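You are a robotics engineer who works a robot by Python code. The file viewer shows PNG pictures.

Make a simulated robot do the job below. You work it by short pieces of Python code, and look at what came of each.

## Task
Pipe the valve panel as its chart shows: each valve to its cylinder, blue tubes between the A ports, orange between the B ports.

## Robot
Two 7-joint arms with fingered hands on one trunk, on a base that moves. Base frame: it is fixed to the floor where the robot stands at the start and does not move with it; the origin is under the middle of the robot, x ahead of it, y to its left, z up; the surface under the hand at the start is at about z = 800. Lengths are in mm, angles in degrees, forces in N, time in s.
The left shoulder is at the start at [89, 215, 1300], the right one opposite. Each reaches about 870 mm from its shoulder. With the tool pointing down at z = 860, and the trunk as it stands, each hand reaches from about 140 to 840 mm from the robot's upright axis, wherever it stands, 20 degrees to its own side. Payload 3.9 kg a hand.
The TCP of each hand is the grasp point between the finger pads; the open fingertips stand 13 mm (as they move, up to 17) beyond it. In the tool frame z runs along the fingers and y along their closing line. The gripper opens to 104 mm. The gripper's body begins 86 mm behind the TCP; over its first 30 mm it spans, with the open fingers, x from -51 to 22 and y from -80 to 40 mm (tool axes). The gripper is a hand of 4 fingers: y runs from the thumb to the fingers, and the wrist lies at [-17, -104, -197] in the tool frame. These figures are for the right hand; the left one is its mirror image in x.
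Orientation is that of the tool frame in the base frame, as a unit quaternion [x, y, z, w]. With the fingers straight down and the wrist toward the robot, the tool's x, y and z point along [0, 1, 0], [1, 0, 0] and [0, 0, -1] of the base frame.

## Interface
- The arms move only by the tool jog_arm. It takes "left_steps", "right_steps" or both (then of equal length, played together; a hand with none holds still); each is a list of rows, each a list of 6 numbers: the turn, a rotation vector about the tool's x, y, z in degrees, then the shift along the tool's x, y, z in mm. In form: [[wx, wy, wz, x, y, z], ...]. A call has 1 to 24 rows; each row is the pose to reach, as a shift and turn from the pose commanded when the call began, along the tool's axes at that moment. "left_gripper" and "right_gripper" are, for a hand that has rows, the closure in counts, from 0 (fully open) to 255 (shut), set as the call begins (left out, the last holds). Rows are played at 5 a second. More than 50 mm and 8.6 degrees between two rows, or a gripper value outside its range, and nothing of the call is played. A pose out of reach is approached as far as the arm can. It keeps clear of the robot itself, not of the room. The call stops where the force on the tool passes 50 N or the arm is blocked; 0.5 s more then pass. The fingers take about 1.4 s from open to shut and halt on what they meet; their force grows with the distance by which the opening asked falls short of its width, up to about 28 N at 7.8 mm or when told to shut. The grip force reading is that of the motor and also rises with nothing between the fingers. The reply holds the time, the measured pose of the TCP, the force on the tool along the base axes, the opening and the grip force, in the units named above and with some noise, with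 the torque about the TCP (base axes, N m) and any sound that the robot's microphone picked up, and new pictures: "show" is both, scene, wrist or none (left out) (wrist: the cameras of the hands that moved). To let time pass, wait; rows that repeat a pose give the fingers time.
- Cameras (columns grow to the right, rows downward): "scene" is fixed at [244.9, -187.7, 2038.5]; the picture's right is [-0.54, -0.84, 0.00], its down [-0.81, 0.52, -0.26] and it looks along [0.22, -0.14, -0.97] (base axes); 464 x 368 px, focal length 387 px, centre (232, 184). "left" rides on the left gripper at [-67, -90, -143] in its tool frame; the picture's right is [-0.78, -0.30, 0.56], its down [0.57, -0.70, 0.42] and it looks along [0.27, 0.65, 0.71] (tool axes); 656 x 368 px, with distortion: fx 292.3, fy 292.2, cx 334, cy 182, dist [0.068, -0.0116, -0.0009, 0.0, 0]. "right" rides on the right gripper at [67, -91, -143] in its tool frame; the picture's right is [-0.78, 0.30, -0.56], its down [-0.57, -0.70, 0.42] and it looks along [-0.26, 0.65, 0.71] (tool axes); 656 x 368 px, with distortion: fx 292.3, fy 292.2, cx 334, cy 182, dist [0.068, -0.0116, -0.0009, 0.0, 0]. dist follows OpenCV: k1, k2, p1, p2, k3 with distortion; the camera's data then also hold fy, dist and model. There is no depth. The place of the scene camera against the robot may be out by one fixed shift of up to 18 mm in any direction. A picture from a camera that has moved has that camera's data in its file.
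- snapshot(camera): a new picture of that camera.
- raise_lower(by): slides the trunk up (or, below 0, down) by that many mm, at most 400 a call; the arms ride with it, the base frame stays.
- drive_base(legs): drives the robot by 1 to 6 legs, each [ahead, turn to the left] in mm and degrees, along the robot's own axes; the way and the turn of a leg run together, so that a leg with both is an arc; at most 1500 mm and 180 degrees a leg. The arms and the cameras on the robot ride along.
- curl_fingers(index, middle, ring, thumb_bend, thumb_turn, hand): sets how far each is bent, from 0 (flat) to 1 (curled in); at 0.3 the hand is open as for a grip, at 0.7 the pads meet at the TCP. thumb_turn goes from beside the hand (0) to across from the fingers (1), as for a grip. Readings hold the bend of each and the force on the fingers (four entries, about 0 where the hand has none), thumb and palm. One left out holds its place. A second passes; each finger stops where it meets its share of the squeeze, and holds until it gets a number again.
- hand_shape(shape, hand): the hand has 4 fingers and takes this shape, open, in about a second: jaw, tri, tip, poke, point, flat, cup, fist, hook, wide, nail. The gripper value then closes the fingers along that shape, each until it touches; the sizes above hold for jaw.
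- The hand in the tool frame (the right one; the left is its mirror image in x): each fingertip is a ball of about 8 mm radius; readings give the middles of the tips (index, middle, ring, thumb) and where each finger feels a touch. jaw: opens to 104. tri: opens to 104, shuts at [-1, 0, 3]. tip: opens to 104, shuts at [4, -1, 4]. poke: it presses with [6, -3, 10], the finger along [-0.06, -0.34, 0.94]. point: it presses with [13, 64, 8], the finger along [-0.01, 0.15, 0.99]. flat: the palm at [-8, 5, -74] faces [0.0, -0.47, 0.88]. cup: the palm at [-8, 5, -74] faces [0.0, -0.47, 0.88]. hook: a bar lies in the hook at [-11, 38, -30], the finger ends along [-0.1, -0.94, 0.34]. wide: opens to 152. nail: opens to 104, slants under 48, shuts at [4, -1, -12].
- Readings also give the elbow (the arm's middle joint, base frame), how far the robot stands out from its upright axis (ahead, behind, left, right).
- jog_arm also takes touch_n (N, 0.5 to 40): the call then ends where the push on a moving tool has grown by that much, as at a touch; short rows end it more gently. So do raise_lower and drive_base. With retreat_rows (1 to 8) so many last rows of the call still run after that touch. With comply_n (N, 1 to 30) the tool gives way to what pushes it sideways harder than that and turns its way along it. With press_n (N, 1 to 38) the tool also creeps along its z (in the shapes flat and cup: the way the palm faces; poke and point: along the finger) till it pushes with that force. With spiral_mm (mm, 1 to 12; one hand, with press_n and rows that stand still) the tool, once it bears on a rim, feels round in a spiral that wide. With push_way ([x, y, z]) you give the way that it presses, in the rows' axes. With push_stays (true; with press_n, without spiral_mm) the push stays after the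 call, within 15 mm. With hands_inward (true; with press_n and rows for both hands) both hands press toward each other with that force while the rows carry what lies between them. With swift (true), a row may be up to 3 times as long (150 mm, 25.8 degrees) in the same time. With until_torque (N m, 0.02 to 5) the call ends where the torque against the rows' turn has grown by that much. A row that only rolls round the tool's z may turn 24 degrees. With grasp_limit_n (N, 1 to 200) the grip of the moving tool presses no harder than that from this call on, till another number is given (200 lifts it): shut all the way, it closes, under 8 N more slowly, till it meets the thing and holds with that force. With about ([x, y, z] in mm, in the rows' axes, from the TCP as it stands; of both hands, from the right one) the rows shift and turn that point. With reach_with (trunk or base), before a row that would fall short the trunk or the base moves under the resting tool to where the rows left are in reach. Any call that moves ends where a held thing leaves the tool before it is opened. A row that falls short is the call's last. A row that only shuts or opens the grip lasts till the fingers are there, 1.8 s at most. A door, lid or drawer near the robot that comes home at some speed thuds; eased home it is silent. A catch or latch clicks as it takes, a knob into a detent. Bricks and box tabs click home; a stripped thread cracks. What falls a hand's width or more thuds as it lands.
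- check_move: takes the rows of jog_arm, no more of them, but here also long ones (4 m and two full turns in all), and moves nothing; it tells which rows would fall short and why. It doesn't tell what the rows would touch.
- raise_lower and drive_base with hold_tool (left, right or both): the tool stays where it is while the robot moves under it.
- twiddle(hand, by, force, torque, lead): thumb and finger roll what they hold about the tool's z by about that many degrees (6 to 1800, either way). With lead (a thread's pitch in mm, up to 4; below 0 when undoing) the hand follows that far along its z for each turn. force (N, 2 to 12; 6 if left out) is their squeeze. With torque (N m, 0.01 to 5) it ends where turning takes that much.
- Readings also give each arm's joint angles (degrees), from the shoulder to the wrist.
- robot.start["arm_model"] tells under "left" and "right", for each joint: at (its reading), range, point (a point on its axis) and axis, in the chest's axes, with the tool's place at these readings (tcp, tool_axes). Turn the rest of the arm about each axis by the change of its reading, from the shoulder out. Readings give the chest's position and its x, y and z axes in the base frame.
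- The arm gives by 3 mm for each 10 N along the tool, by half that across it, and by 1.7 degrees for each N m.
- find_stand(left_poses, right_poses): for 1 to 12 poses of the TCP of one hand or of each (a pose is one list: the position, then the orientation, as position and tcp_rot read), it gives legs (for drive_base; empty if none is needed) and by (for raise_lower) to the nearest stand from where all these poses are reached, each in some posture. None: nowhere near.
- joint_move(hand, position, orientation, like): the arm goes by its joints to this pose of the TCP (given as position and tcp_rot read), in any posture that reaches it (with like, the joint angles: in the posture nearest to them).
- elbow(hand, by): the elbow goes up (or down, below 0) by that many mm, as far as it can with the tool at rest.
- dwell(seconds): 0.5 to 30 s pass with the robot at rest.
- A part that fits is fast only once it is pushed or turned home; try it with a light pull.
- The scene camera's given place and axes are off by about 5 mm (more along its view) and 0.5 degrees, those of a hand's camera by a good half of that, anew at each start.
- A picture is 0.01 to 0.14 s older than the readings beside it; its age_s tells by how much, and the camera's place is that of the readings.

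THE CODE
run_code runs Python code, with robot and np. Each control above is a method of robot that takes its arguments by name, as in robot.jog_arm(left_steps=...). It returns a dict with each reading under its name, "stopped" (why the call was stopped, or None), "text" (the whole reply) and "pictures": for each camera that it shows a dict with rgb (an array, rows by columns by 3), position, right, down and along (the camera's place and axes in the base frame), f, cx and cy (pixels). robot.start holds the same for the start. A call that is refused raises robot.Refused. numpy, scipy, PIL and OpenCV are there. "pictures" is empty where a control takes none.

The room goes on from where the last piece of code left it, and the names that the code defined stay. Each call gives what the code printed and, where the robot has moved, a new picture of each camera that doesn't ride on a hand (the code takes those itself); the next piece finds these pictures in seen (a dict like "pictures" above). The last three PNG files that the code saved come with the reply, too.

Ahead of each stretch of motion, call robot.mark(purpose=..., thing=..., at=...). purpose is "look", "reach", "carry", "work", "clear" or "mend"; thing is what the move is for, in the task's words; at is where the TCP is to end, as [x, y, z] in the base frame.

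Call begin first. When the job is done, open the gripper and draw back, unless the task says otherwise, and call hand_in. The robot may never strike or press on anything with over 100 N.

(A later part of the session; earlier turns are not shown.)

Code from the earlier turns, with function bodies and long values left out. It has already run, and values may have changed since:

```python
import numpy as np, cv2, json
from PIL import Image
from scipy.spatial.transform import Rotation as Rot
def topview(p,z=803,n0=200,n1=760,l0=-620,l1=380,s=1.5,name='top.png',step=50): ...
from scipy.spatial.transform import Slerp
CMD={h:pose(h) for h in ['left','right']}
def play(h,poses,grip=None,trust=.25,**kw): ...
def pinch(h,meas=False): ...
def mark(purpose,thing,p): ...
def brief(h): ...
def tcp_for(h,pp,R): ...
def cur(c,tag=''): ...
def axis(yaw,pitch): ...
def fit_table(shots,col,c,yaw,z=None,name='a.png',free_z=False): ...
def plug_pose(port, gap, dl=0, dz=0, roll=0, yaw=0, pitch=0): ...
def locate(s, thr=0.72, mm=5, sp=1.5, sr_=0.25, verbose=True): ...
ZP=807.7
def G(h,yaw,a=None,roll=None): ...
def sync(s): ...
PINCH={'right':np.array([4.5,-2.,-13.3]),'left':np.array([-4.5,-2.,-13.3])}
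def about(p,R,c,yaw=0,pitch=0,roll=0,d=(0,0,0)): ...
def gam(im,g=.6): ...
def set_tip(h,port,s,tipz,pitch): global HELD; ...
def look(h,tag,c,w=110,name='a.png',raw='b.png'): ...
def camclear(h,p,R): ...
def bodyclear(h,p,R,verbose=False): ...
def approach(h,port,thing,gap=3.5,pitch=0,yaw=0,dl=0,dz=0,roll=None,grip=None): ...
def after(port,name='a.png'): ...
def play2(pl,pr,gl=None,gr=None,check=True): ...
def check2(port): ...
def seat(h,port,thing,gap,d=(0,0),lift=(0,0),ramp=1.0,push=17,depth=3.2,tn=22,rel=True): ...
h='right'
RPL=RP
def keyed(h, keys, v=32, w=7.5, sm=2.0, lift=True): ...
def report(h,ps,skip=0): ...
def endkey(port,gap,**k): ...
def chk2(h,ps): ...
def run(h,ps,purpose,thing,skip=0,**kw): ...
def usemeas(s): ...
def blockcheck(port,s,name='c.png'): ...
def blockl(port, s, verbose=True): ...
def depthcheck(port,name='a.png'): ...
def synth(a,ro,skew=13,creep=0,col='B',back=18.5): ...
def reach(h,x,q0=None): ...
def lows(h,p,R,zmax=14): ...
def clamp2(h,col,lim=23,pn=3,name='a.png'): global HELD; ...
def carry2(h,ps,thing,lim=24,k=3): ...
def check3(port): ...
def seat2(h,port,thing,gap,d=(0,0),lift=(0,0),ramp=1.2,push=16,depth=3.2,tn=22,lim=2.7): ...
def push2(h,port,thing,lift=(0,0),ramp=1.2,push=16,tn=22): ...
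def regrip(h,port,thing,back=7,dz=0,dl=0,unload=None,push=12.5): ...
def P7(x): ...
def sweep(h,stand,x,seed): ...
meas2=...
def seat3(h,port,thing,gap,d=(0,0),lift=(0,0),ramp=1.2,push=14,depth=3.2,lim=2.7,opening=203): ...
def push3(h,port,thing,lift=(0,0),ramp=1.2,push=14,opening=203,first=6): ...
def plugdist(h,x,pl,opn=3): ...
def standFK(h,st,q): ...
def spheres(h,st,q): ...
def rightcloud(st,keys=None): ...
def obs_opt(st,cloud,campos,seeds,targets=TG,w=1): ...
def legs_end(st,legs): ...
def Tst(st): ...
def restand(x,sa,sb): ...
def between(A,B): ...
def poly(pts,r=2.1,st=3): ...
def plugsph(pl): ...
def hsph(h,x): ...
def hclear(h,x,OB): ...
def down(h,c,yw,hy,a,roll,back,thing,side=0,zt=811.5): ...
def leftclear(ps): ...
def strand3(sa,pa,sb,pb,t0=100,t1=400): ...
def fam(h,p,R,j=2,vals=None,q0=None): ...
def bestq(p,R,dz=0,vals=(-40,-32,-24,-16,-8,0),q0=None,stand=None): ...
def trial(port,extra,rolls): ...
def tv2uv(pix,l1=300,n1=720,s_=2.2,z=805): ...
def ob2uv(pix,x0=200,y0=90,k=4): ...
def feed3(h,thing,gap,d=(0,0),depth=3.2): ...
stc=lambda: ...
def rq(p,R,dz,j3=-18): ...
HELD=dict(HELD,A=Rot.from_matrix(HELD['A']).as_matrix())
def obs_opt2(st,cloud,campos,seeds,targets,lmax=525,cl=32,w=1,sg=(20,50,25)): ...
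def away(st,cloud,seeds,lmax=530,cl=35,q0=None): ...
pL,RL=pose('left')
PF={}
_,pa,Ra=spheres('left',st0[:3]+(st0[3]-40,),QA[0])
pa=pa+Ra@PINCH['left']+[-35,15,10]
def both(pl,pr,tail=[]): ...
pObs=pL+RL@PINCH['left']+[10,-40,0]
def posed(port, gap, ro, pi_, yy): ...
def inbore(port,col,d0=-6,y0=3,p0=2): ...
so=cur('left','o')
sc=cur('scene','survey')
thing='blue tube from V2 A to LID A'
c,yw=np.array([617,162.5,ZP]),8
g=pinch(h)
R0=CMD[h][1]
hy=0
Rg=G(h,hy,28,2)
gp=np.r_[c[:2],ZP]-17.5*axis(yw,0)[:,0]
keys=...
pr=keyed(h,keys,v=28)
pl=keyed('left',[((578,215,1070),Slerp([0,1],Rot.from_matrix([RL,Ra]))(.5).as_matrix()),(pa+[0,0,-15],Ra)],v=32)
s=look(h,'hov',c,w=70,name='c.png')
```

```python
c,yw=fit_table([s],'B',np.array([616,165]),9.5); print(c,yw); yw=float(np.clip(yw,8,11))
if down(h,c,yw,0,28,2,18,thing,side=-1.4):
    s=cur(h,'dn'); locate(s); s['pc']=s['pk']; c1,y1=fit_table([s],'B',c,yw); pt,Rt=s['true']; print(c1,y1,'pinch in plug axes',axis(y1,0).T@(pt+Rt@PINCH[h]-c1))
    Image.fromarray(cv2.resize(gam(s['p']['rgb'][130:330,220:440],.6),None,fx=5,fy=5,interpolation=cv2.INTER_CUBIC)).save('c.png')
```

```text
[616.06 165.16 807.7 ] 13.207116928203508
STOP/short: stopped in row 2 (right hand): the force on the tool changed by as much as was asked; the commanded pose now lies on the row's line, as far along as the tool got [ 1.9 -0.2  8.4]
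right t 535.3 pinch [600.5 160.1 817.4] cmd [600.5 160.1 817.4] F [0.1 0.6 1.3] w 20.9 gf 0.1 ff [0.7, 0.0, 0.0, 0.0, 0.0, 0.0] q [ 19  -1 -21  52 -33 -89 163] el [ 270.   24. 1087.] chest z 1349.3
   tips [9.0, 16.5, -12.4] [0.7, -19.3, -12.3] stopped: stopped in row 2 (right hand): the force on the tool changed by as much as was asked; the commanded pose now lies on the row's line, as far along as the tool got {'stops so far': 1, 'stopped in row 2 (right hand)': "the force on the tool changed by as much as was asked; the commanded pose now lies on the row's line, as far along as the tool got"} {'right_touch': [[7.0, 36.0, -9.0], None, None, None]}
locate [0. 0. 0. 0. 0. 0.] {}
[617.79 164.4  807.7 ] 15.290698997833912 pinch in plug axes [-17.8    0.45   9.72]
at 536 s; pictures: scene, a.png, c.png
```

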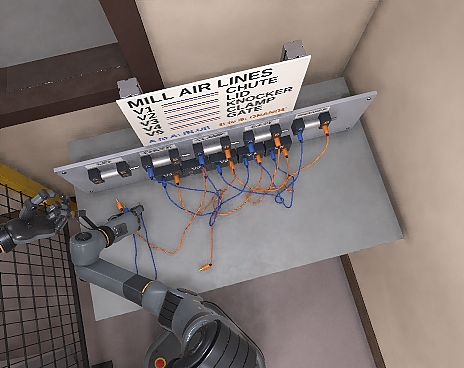

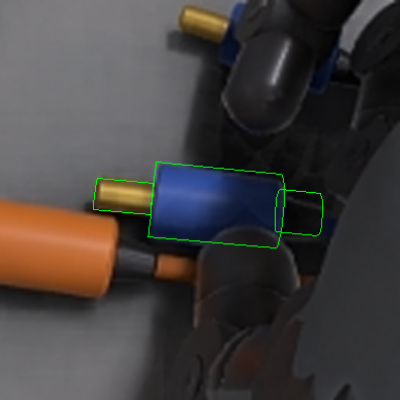

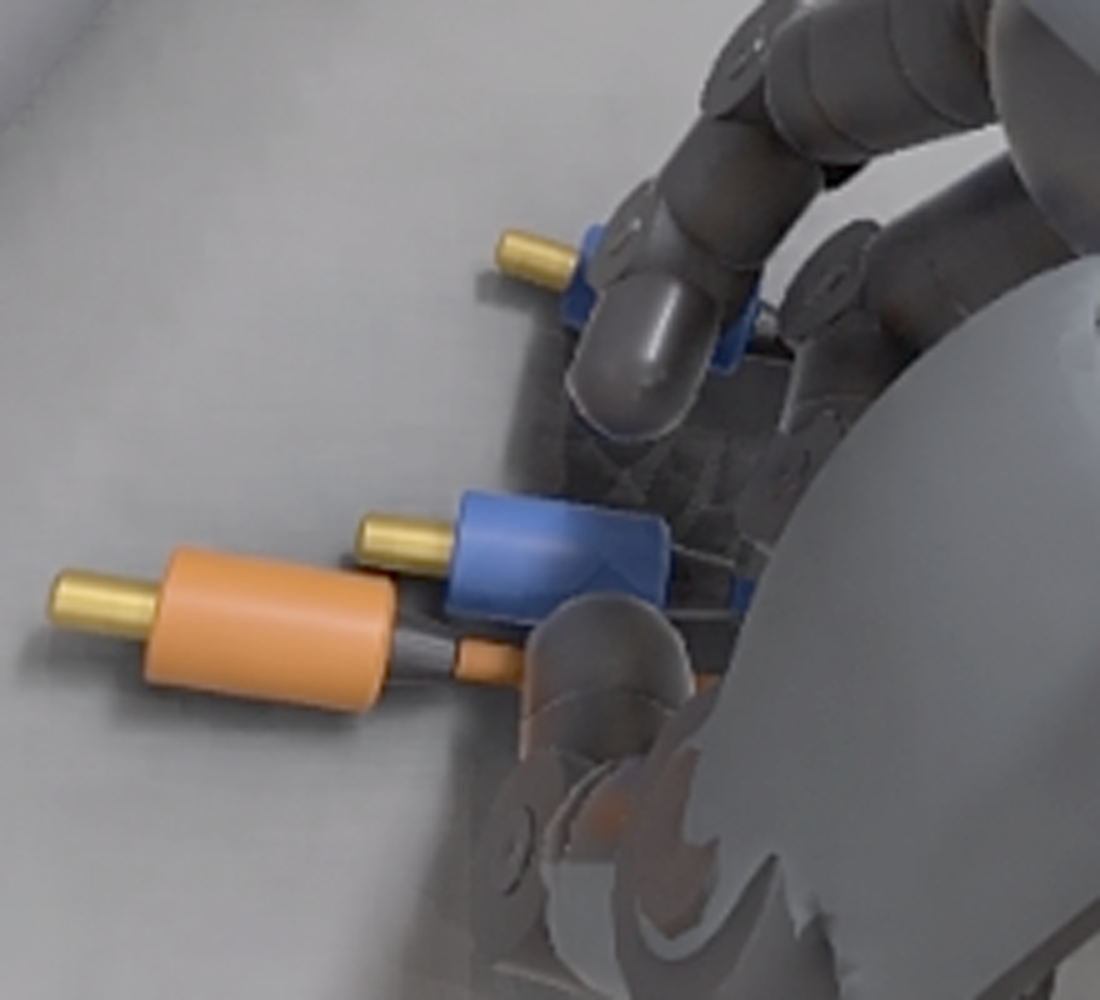

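```python
p,R=CMD[h]; g=pinch(h); mark('reach',thing,p+[0,0,-4])
x1=about(p,R,g,roll=-3.5,d=(0,.5,.3))
r=play(h,[about(p,R,g,roll=-1.7,d=(0,.3,.5)),x1,x1],grip=217,trust=0); brief(h)
r=play(h,[(x1[0]+[0,0,-z],x1[1]) for z in(2,4,6,8)],touch_n=3,trust=0); brief(h)
s=cur(h,'dn'); locate(s); s['pc']=s['pk']; c1,y1=fit_table([s],'B',c,yw); pt,Rt=s['true']; print(c1,y1,'pinch in plug axes',axis(y1,0).T@(pt+Rt@PINCH[h]-c1))
Image.fromarray(cv2.resize(gam(s['p']['rgb'][130:330,220:440],.6),None,fx=5,fy=5,interpolation=cv2.INTER_CUBIC)).save('c.png')
```

```text
right t 536.9 pinch [598.3 160.3 819.8] cmd [600.5 160.6 817.7] F [-0.4 -1.3  2.4] w 14.3 gf 0.1 ff [2.5, 0.1, 0.0, 0.0, 0.0, 0.0] q [ 21  -2 -22  48 -34 -91 164] el [ 272.   29. 1090.] chest z 1350.6
   tips [9.7, 15.2, -11.5] [-0.4, -15.8, -13.0] stopped: None {'stops so far': 1} {'right_touch': [[2.5, 9.7, -4.6], None, None, None]}
STOP/short: stopped in row 4 (right hand): the force on the tool changed by as much as was asked; the commanded pose now lies on the row's line, as far along as the tool got [-1.8 -0.6  3. ]
right t 538.4 pinch [598.6 160.1 812.7] cmd [598.6 160.1 812.7] F [-0.2  0.   1.8] w 16.5 gf 0.0 ff [0.1, 0.0, 0.0, 0.0, 0.0, 0.0] q [ 22  -2 -22  46 -34 -90 164] el [ 275.   33. 1092.] chest z 1349.6
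   tips [9.7, 15.2, -11.5] [0.4, -15.7, -13.4] stopped: stopped in row 4 (right hand): the force on the tool changed by as much as was asked; the commanded pose now lies on the row's line, as far along as the tool got {'stops so far': 1, 'stopped in row 4 (right hand)': "the force on the tool changed by as much as was asked; the commanded pose now lies on the row's line, as far along as the tool got"} {}
locate [0. 0. 0. 0. 0. 0.] {}
[617.08 159.78 807.7 ] 12.15345973758101 pinch in plug axes [-17.97   4.17   4.99]
at 538 s; pictures: scene, a.png, c.png
```

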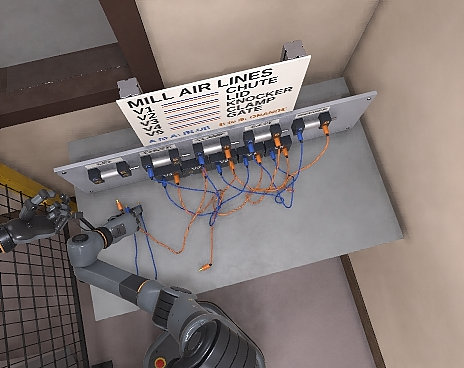

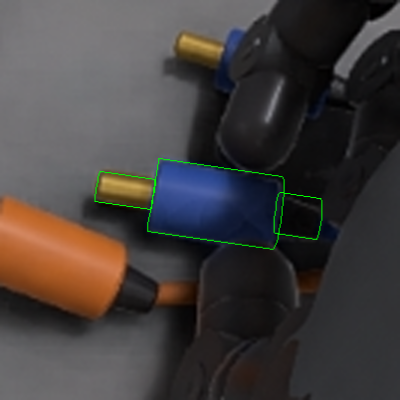

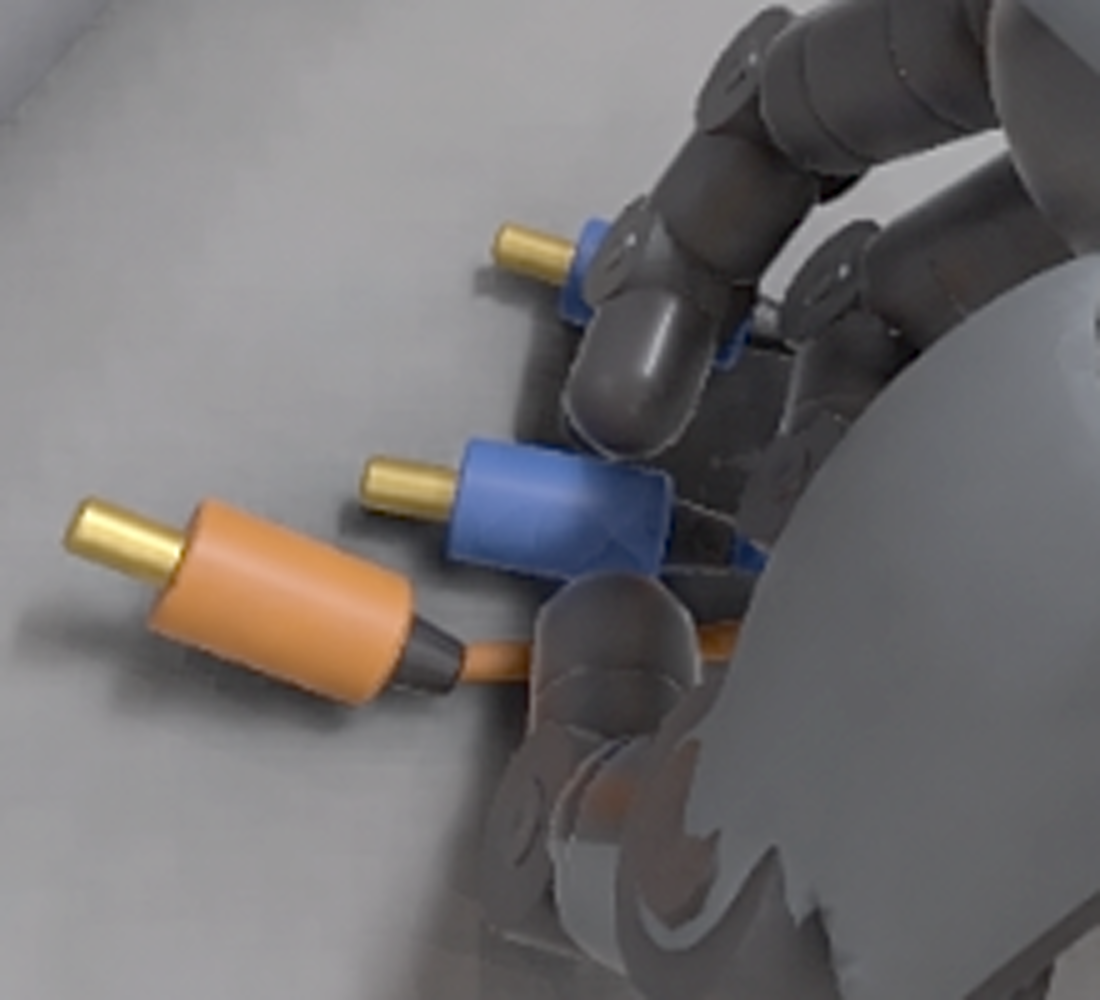

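```python
CMD[h]=(CMD[h][0]+[0,-1,0],CMD[h][1])
s=clamp2(h,'B',pn=3.5,lim=24)
Image.fromarray(cv2.resize(gam(s['p']['rgb'][130:330,220:440],.6),None,fx=5,fy=5,interpolation=cv2.INTER_CUBIC)).save('c.png')
```

```text
right t 539.9 pinch [598.6 160.1 812.7] cmd [598.6 160.1 812.7] F [ 0.9 -0.   3.8] w 7.0 gf 23.4 ff [20.1, 0.0, 0.0, 0.0, 19.6, 0.0] q [ 22  -2 -22  46 -34 -90 164] el [ 275.   33. 1092.] chest z 1349.6
   tips [8.3, 9.6, -11.7] [1.1, -12.8, -13.0] stopped: None {'stops so far': 1} {'right_touch': [[3.0, 4.4, -5.3], None, None, [1.7, -8.2, -5.8]]}
locate [0. 0. 0. 0. 0. 0.] {}
held: pinch z 812.7 d [ 0.87 -0.19  0.46] pinch in plug axes [-18.26  -0.26   4.99] touch [[-17.1, -7.2, -2.6], [-16.1, 5.4, -3.1]]
at 540 s; pictures: scene, a.png, c.png
```

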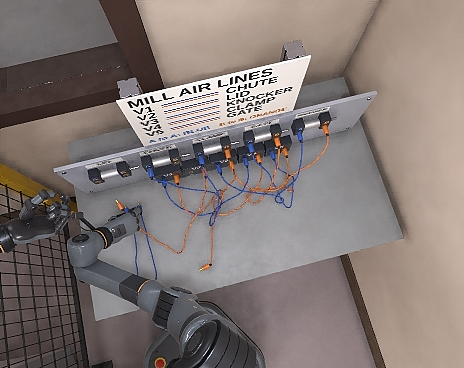

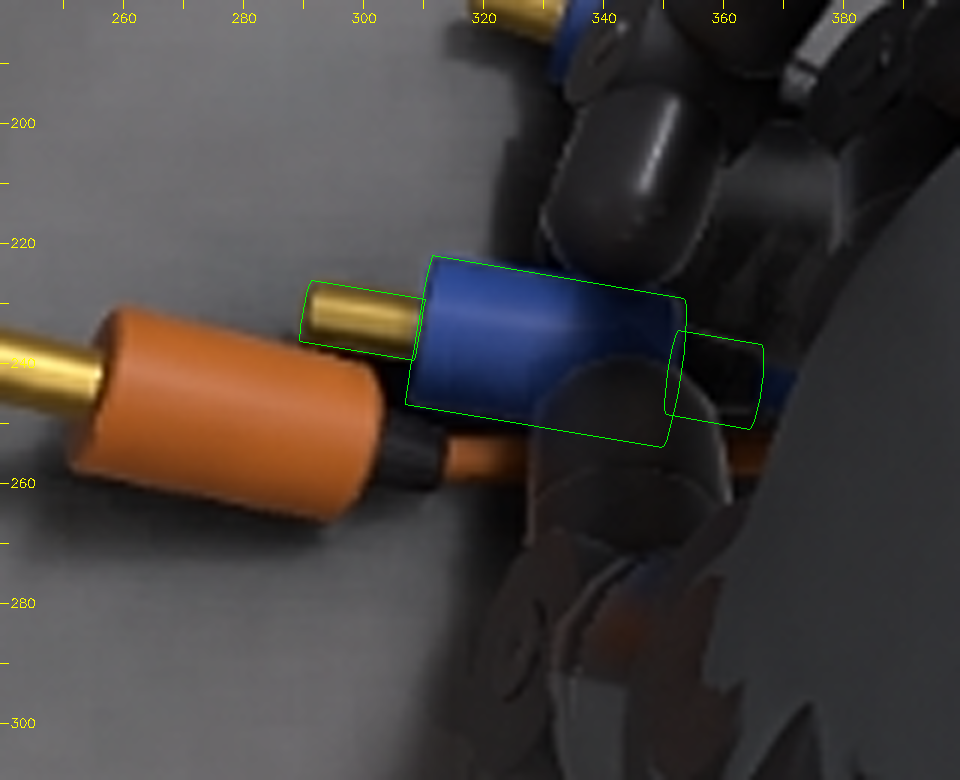

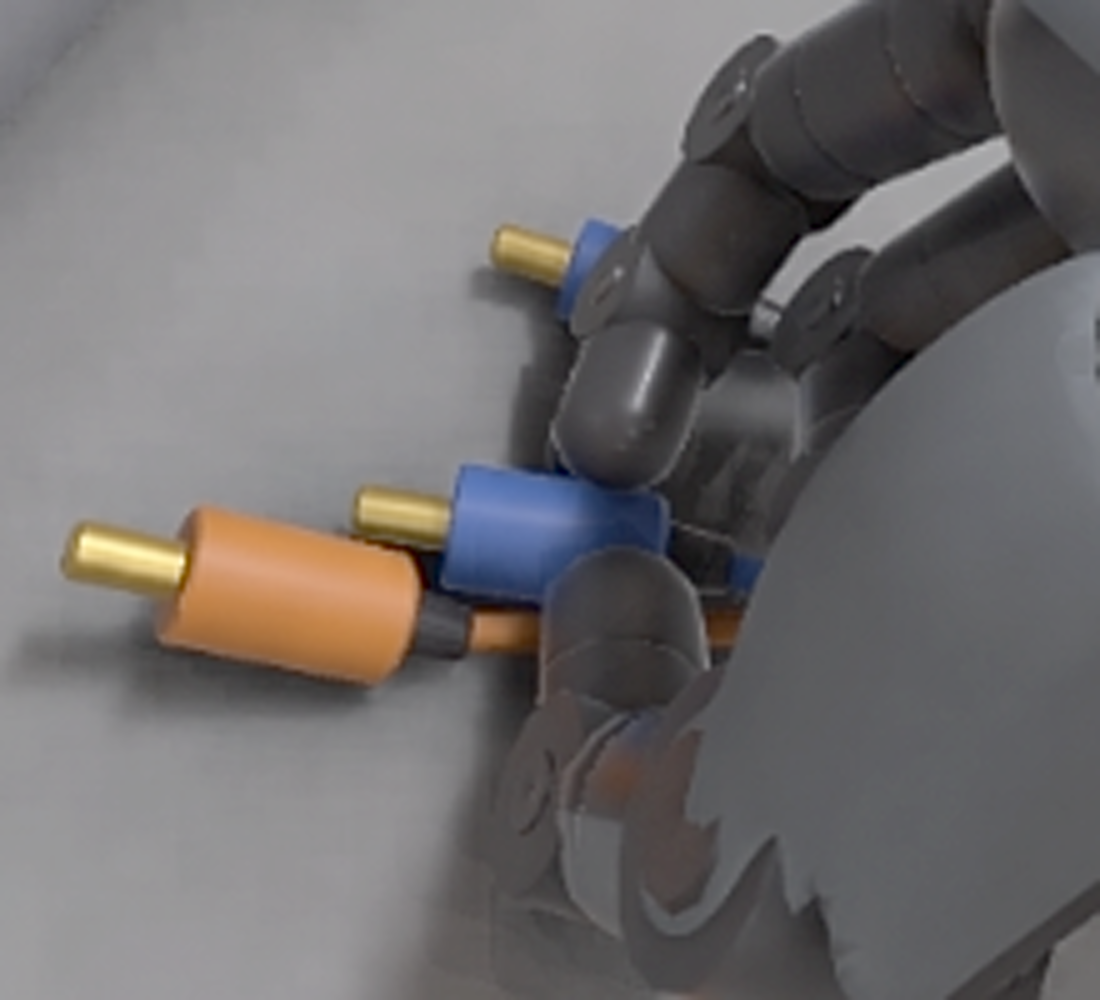

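```python
port='V2A'; g=pinch(h); R0=CMD[h][1]; A=R0@HELD['A']; y0=np.degrees(np.arctan2(A[1,0],A[0,0])); print(y0)
for pi_ in(0,-7):
  for ro in (-2,2,6,10):
    p,R=plug_pose(port,-11,roll=ro,pitch=pi_,yaw=0); print(pi_,ro,end=' '); bodyclear(h,p,R,True)
sc=cur('scene','survey'); Image.fromarray(gam(topview(sc['p'],z=850,l0=-240,l1=60,n0=440,n1=680,s=4,name=None,step=20),.8)).save('c.png')
sl_=cur('left','up'); locate(sl_,thr=.7); Image.fromarray(cv2.resize(gam(sl_['p']['rgb'])[::-1,::-1][190:320,285:435],None,fx=8,fy=8,interpolation=cv2.INTER_CUBIC)).save('b.png')
```

```text
10.686272225143323
0 -2 plugs thIP 3 | panel thIP 11 | bench thD 54 | cam-plugs 9 cam-panel -3 wrist [ 565.   60. 1007.]
0 2 plugs thIP 4 | panel thIP 11 | bench rPIP 55 | cam-plugs 18 cam-panel -1 wrist [ 565.   49. 1016.]
0 6 plugs iDIP 4 | panel thIP 11 | bench rPIP 53 | cam-plugs 28 cam-panel 2 wrist [ 565.   38. 1024.]
0 10 plugs iDIP 3 | panel thIP 11 | bench rPIP 51 | cam-plugs 39 cam-panel 13 wrist [ 565.   26. 1031.]
-7 -2 plugs thIP 4 | panel thIP 10 | bench thD 56 | cam-plugs 12 cam-panel -13 wrist [ 584.   60. 1019.]
-7 2 plugs thIP 6 | panel thIP 9 | bench thD 58 | cam-plugs 20 cam-panel -7 wrist [ 585.   49. 1027.]
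-7 6 plugs iDIP 6 | panel thIP 9 | bench thD 59 | cam-plugs 30 cam-panel 0 wrist [ 586.   38. 1035.]
-7 10 plugs iDIP 4 | panel thIP 9 | bench rPIP 60 | cam-plugs 41 cam-panel 0 wrist [ 587.   26. 1042.]
locate [ 0.33 -1.13  2.46 -0.32 -0.12 -0.05] {'LIDA': (0.89, [-0.0, 0.2]), 'LIDB': (0.85, [0.0, -0.5])}
at 540 s; pictures: c.png, b.png
```

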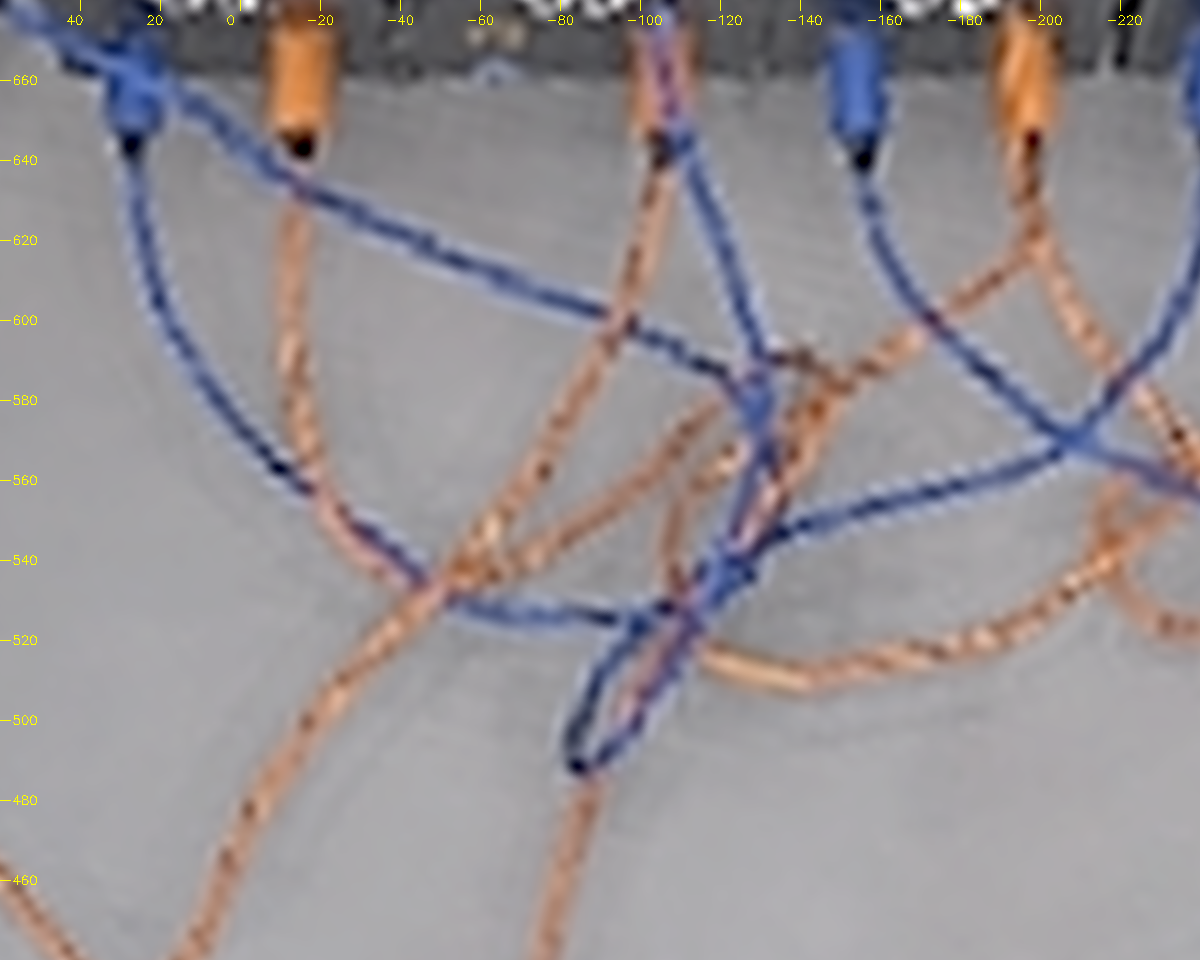

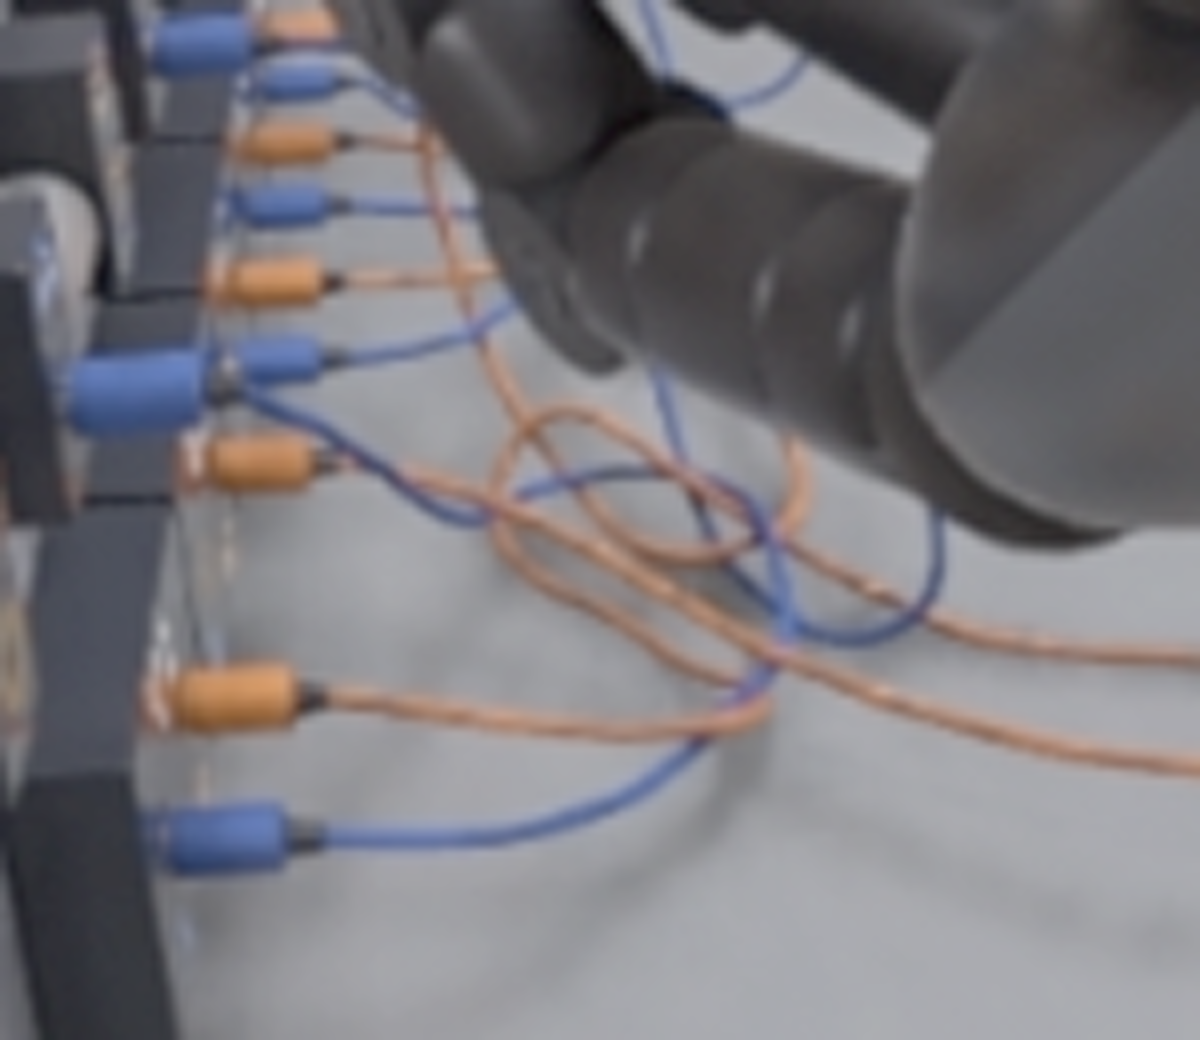

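```python
ro=8
keys=[(g+[-2,-1,22],R0),((578,130,885),RPL(8,0,3)),((555,40,925),RPL(3,0,6)),((560,-45,928),RPL(0,0,ro)),((610,-69,918),RPL(0,0,ro)),((621,-69,890),RPL(0,-1,ro)),endkey(port,14,dz=0,roll=ro,yaw=-1,pitch=-1)]
ps=keyed(h,keys,v=27,w=8); print(len(ps))
pl=keyed('left',[((578,215,1070),Slerp([0,1],Rot.from_matrix([RL,Ra]))(.5).as_matrix()),(pObs+[0,10,0],RL)],v=30)
pl_=[CMD['left']]*(len(ps)-len(pl))+pl
both(pl_,ps)
mark('carry',thing,ps[-1][0]); r=play(h,ps[:3],grip=255,grasp_limit_n=24,trust=0); brief(h)
s=cur(h,'lift'); Image.fromarray(cv2.resize(gam(s['p']['rgb'][130:330,220:440],.6),None,fx=5,fy=5,interpolation=cv2.INTER_CUBIC)).save('c.png')
```

```text
17
between [98, 83, 67, 54, 45, 49, 55, 67, 78, 85, 93, 90, 83, 76, 70, 65, 64] lmax 512 nmax 604
body [53, 53, 53, 53, 53, 53, 53, 53, 53, 53, 53, 53, 53, 43, 32, 17, 13] cam 21.0 q [ -1.  12.  -3.  84. -26. -91. 147.   0.] [ 42.  -1. -42.  32. -71.  67. -69.   0.]
every row is in reach
left fingertips at the last pose, as now bent (base frame): [[584.0, 1.0, 954.0], [568.0, 35.0, 976.0], [552.0, 41.0, 989.0], [595.0, 12.0, 987.0]]
right fingertips at the last pose, as now bent (base frame): [[571.0, -271.0, 862.0], [545.0, -245.0, 892.0], [529.0, -232.0, 891.0], [576.0, -248.0, 862.0]]
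right t 541.1 pinch [589.7 144.9 857.2] cmd [587.7 145.  858.1] F [ 0.2 -0.6  0.4] w 5.7 gf 11.0 ff [10.2, 0.0, 0.0, 0.0, 9.9, 0.0] q [ 15   1 -23  65 -33 -98 159] el [ 260.    2. 1078.] chest z 1349.8
   tips [8.4, 9.5, -11.3] [-0.3, -13.1, -12.8] stopped: None {'stops so far': 1} {'right_touch': [[2.5, 4.7, -4.6], None, None, [2.8, -7.9, -5.7]]}
at 541 s; pictures: scene, c.png
```

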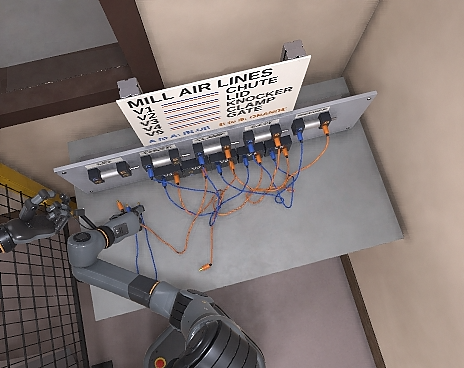

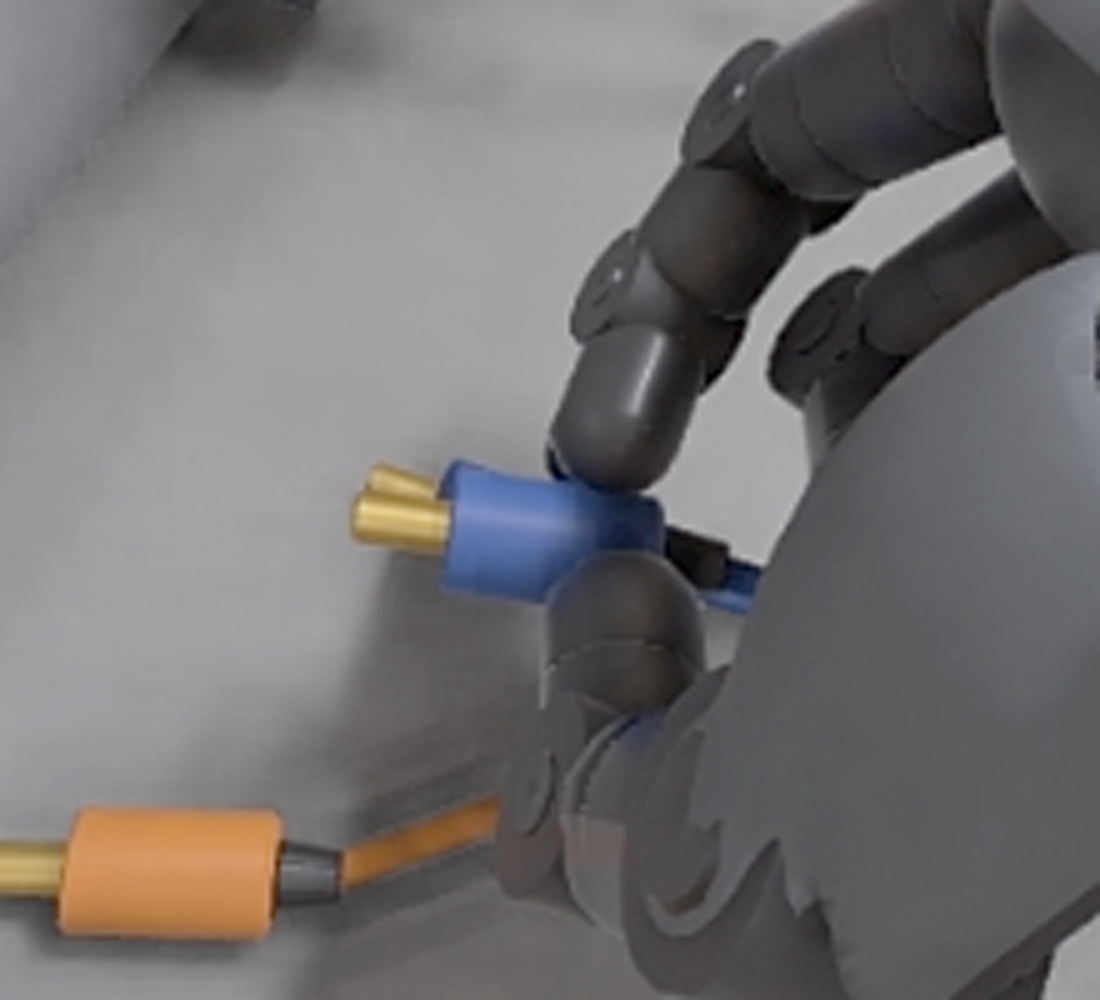

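```python
r=play2(pl_[3:],ps[3:],check=False); CMD[h]=CMD[h] if r['stopped'] else ps[-1]; brief(h)
if not r['stopped']: s,so=meas2(port)
sc=cur('scene','survey'); Image.fromarray(gam(topview(sc['p'],z=805,l0=-300,l1=300,n0=280,n1=720,s=2.2,name=None,step=50),.8)).save('c.png')
```

```text
left off 2.8 right off 1.8 None
right t 544.6 pinch [624.2 -70.5 862.3] cmd [624.  -69.1 863.4] F [-0.8 -0.1 -0.2] w 4.7 gf 10.4 ff [10.8, 0.0, 0.0, 0.0, 10.5, 0.0] q [ -2  14  -5  84 -23 -91 148] el [ 233. -111. 1073.] chest z 1349.9
   tips [8.4, 9.5, -11.3] [-0.3, -13.1, -12.8] stopped: None {'stops so far': 1} {'right_touch': [[3.6, 5.3, -3.9], None, None, [1.5, -8.4, -4.2]]}
locate [ 0.5   0.53 -1.55  0.05 -0.2   0.07] {'CHUTEB': (0.94, [-0.2, -0.0]), 'V2A': (0.82, [0.2, -0.0])}
obs [ 0.36 -0.15  2.93 -0.06 -0.15  0.05] 2
slip [-0.08  0.32  0.52] 0.3 -0.5 | yaw -0.6 pitch -1.3 tip-port [-13.51   0.38  -1.48]
at 545 s; pictures: scene, a.png, b.png, c.png
```

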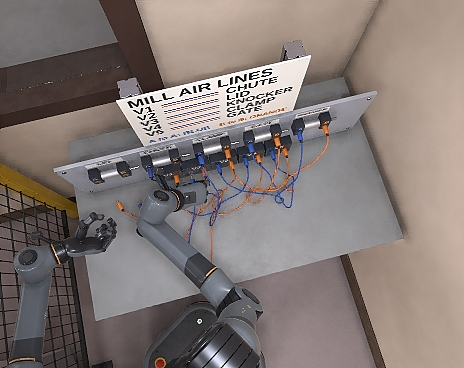

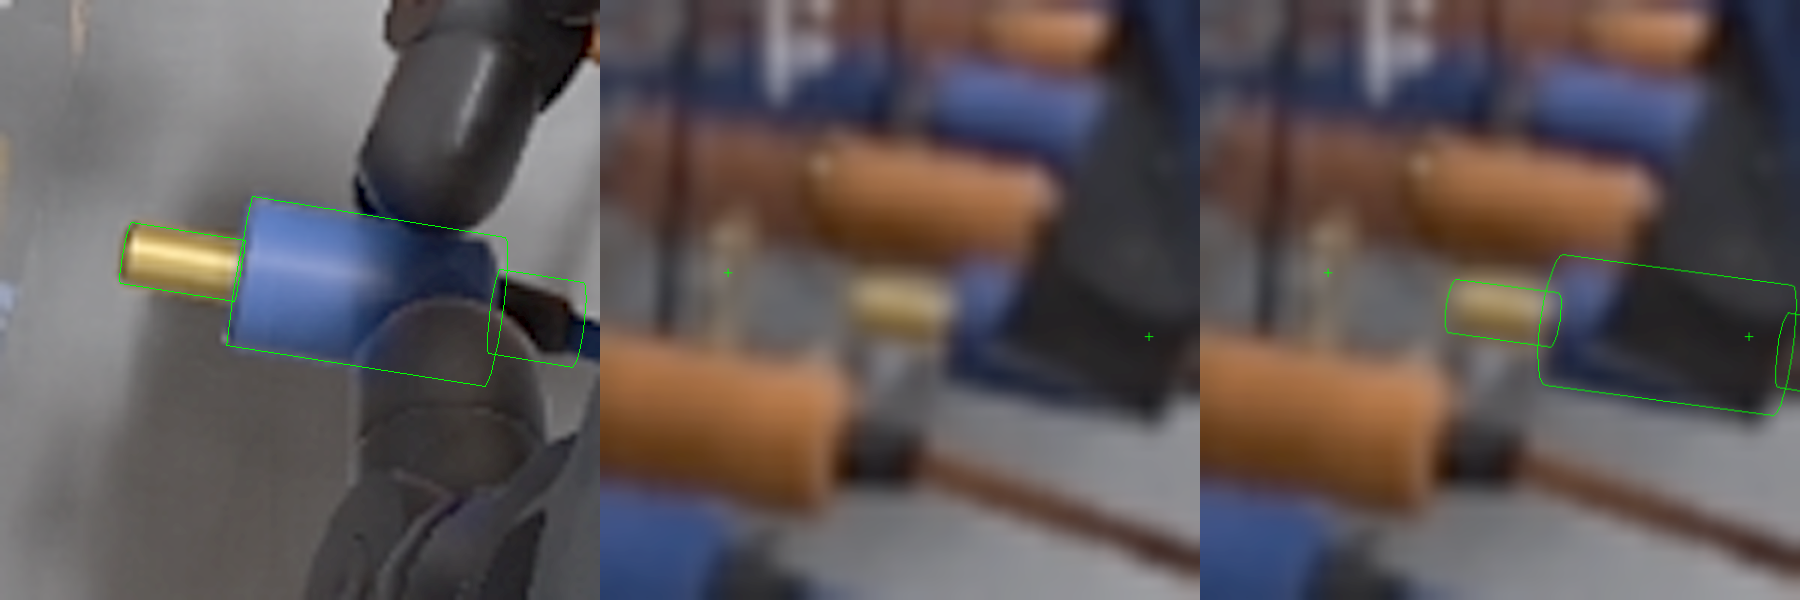

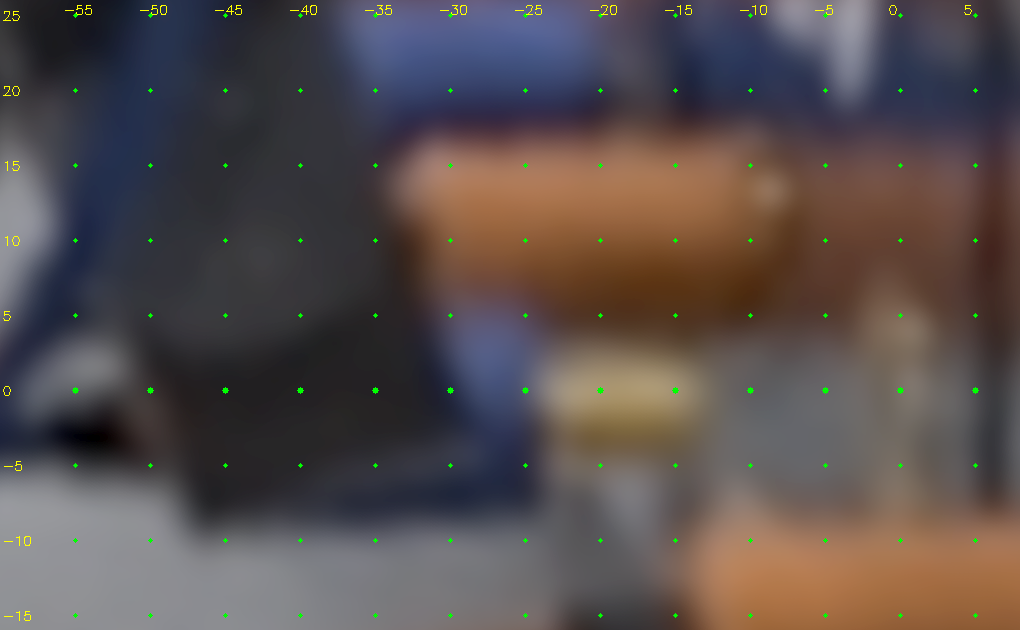

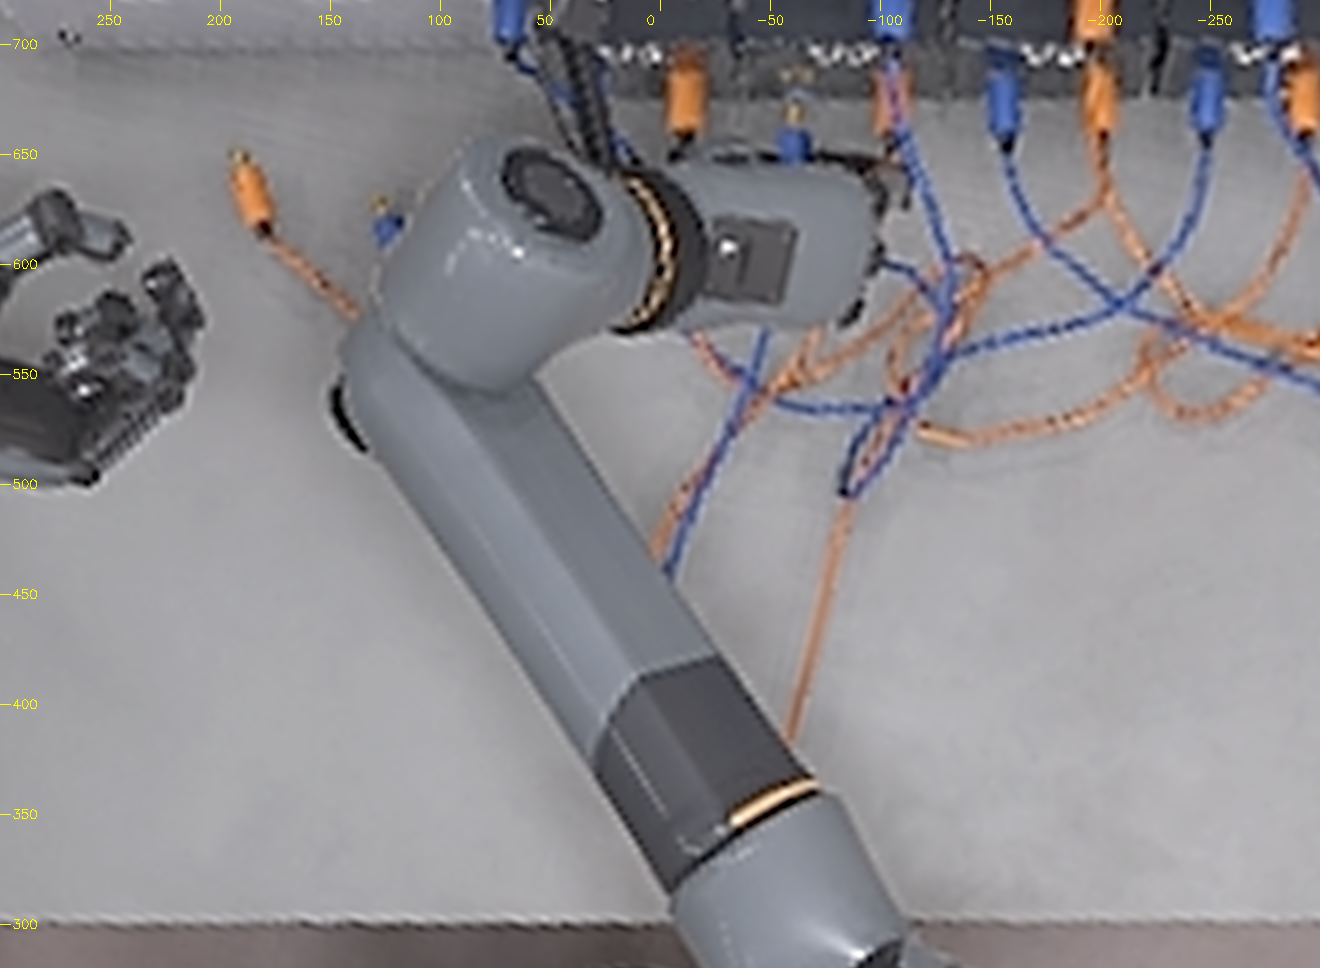

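```python
set_tip(h,port,s,-.7,2.6)
for ro_ in(6,8,10):
    p,R=plug_pose(port,-11,roll=ro_,pitch=1.5,yaw=-2.5); bodyclear(h,p,R,True)
approach(h,port,thing,gap=4.5,pitch=1.5,yaw=-2.5,dl=-.2,dz=-.1,roll=9)
s,so=check3(port)
```

```text
tip-port [-13.2    0.73  -0.7 ] yaw 1.0 pitch 2.6 pinch in plug axes [-18.2   0.1   5.5] d [ 0.89 -0.23  0.41]
plugs thIP 5 | panel thIP 8 | bench rPIP 55 | cam-plugs 29 cam-panel 1 wrist [ 579.   45. 1026.]
plugs iDIP 5 | panel thIP 8 | bench rPIP 54 | cam-plugs 34 cam-panel 6 wrist [ 579.   39. 1030.]
plugs iDIP 4 | panel thIP 9 | bench rPIP 53 | cam-plugs 39 cam-panel 9 wrist [ 578.   33. 1034.]
right t 545.5 pinch [634.3 -67.8 864.2] cmd [633.3 -68.4 862.2] F [-0.  -0.3 -0.6] w 4.7 gf 11.0 ff [10.8, 0.0, 0.0, 0.1, 10.6, 0.0] q [  2  14  -4  81 -21 -94 149] el [ 248. -103. 1072.] chest z 1349.6
   tips [8.4, 9.5, -11.3] [-0.3, -13.1, -12.8] stopped: None {'stops so far': 1} {'right_touch': [[2.7, 5.1, -4.2], None, None, [2.8, -8.7, -4.6]]}
locate [-0.87  0.55 -0.42 -0.13  0.32 -0.07] {'CHUTEB': (0.77, [0.3, -0.1]), 'V2A': (0.75, [-0.3, 0.0])}
hand cam: tip-port [-4.72  0.87  0.4 ] yaw -2.9 cam-port [-10.  67. 157.]
free pitch -6.3 yaw -5.4 tip [-5.37  0.67 -0.34]
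at 545 s; pictures: scene, a.png, b.png
```

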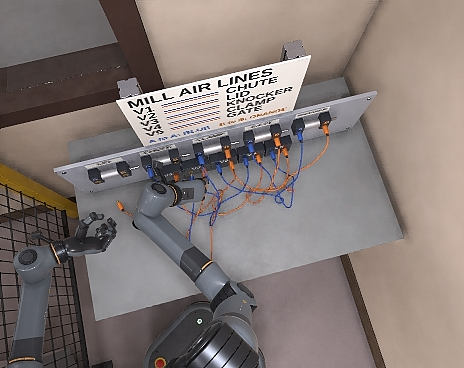

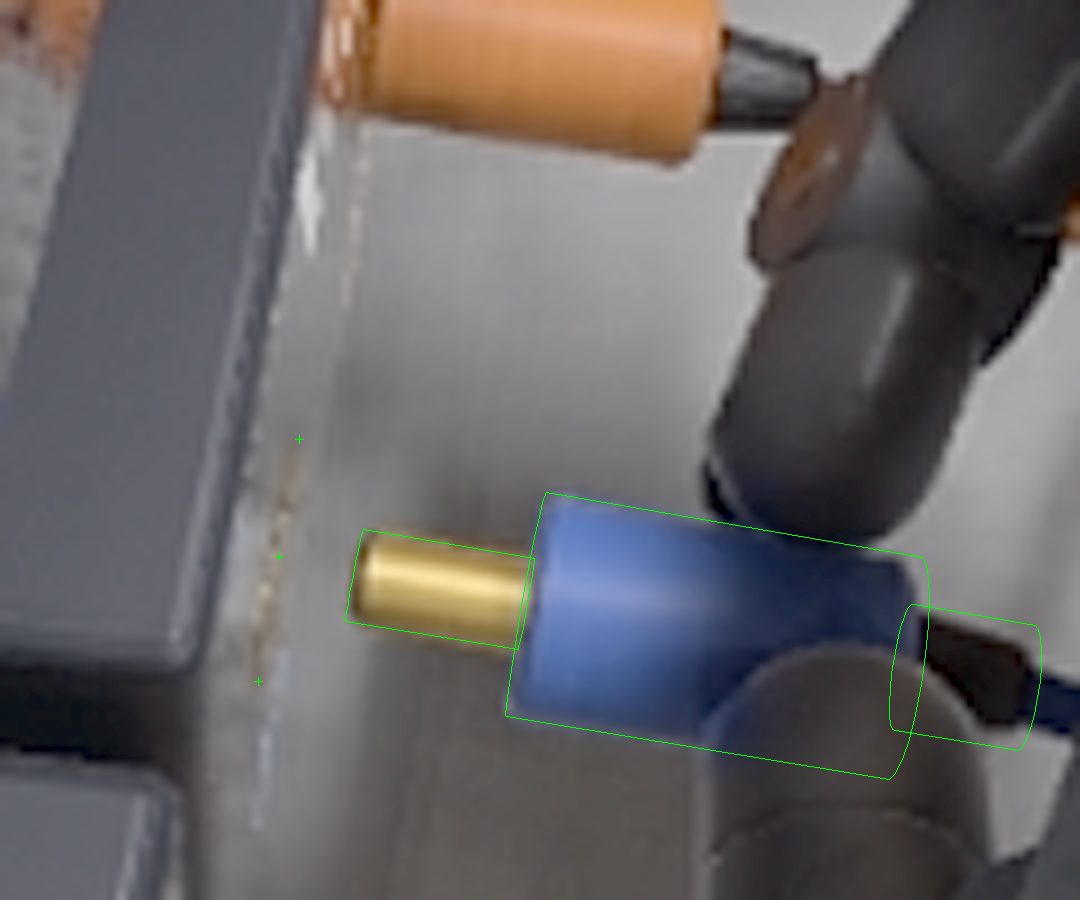

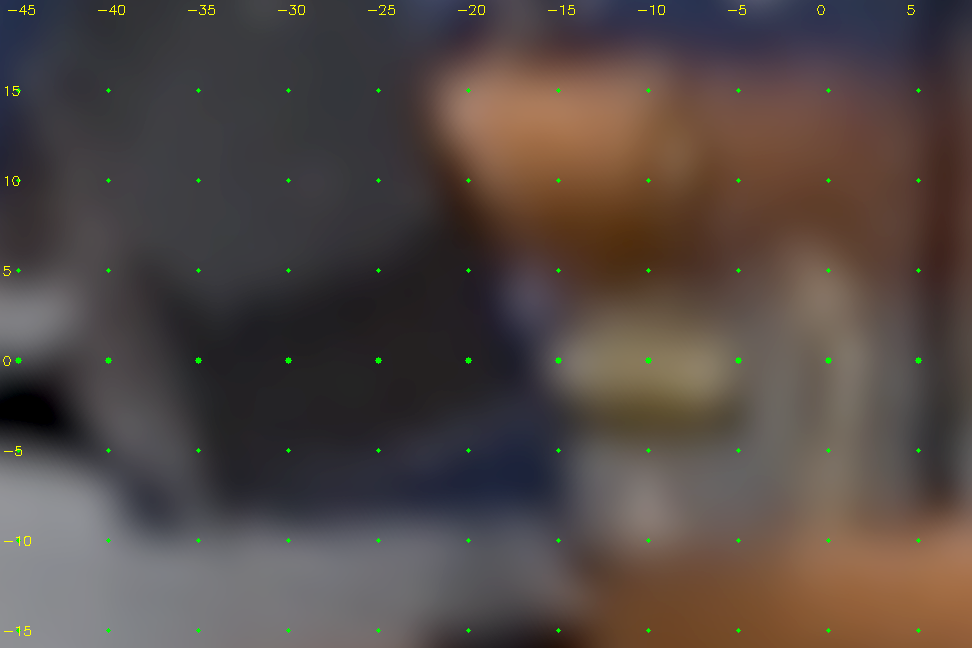

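```python
ok=seat3(h,port,thing,4.7,d=(-.1,.2),lift=(0,.5),push=12,depth=3.6); print(ok)
s,so=after(port)
```

```text
fed F [-2.1  0.9 -0.7] None thumb [-0.3, -13.1, -12.8]
at seal F [-5.7 -0.8 -1.3] ff [25.2, 0.1, 0.0, 0.1, 23.7, 0.0] None
right t 549.4 pinch [654.1 -68.6 863.2] cmd [659.6 -67.3 862.9] F [-12.5  -1.7   1. ] w 3.6 gf 27.2 ff [27.0, 0.1, 0.0, 0.0, 25.6, 0.0] q [  6  15  -3  76 -20 -92 149] el [ 269.  -94. 1077.] chest z 1350.4
   tips [7.3, 9.9, -9.8] [-4.5, -10.6, -14.3] stopped: None {'heard': 'snap', 'stops so far': 1} {'right_touch': [[2.4, 5.5, -2.7], None, None, [-1.5, -6.1, -4.7]]}
HEARD snap moved [ 6.3 -0.6  0.3]
PULL [ 1.8 -1.1  0.6] pinch [651.9 -68.9 863.7]
True
at 552 s; pictures: scene, a.png
```

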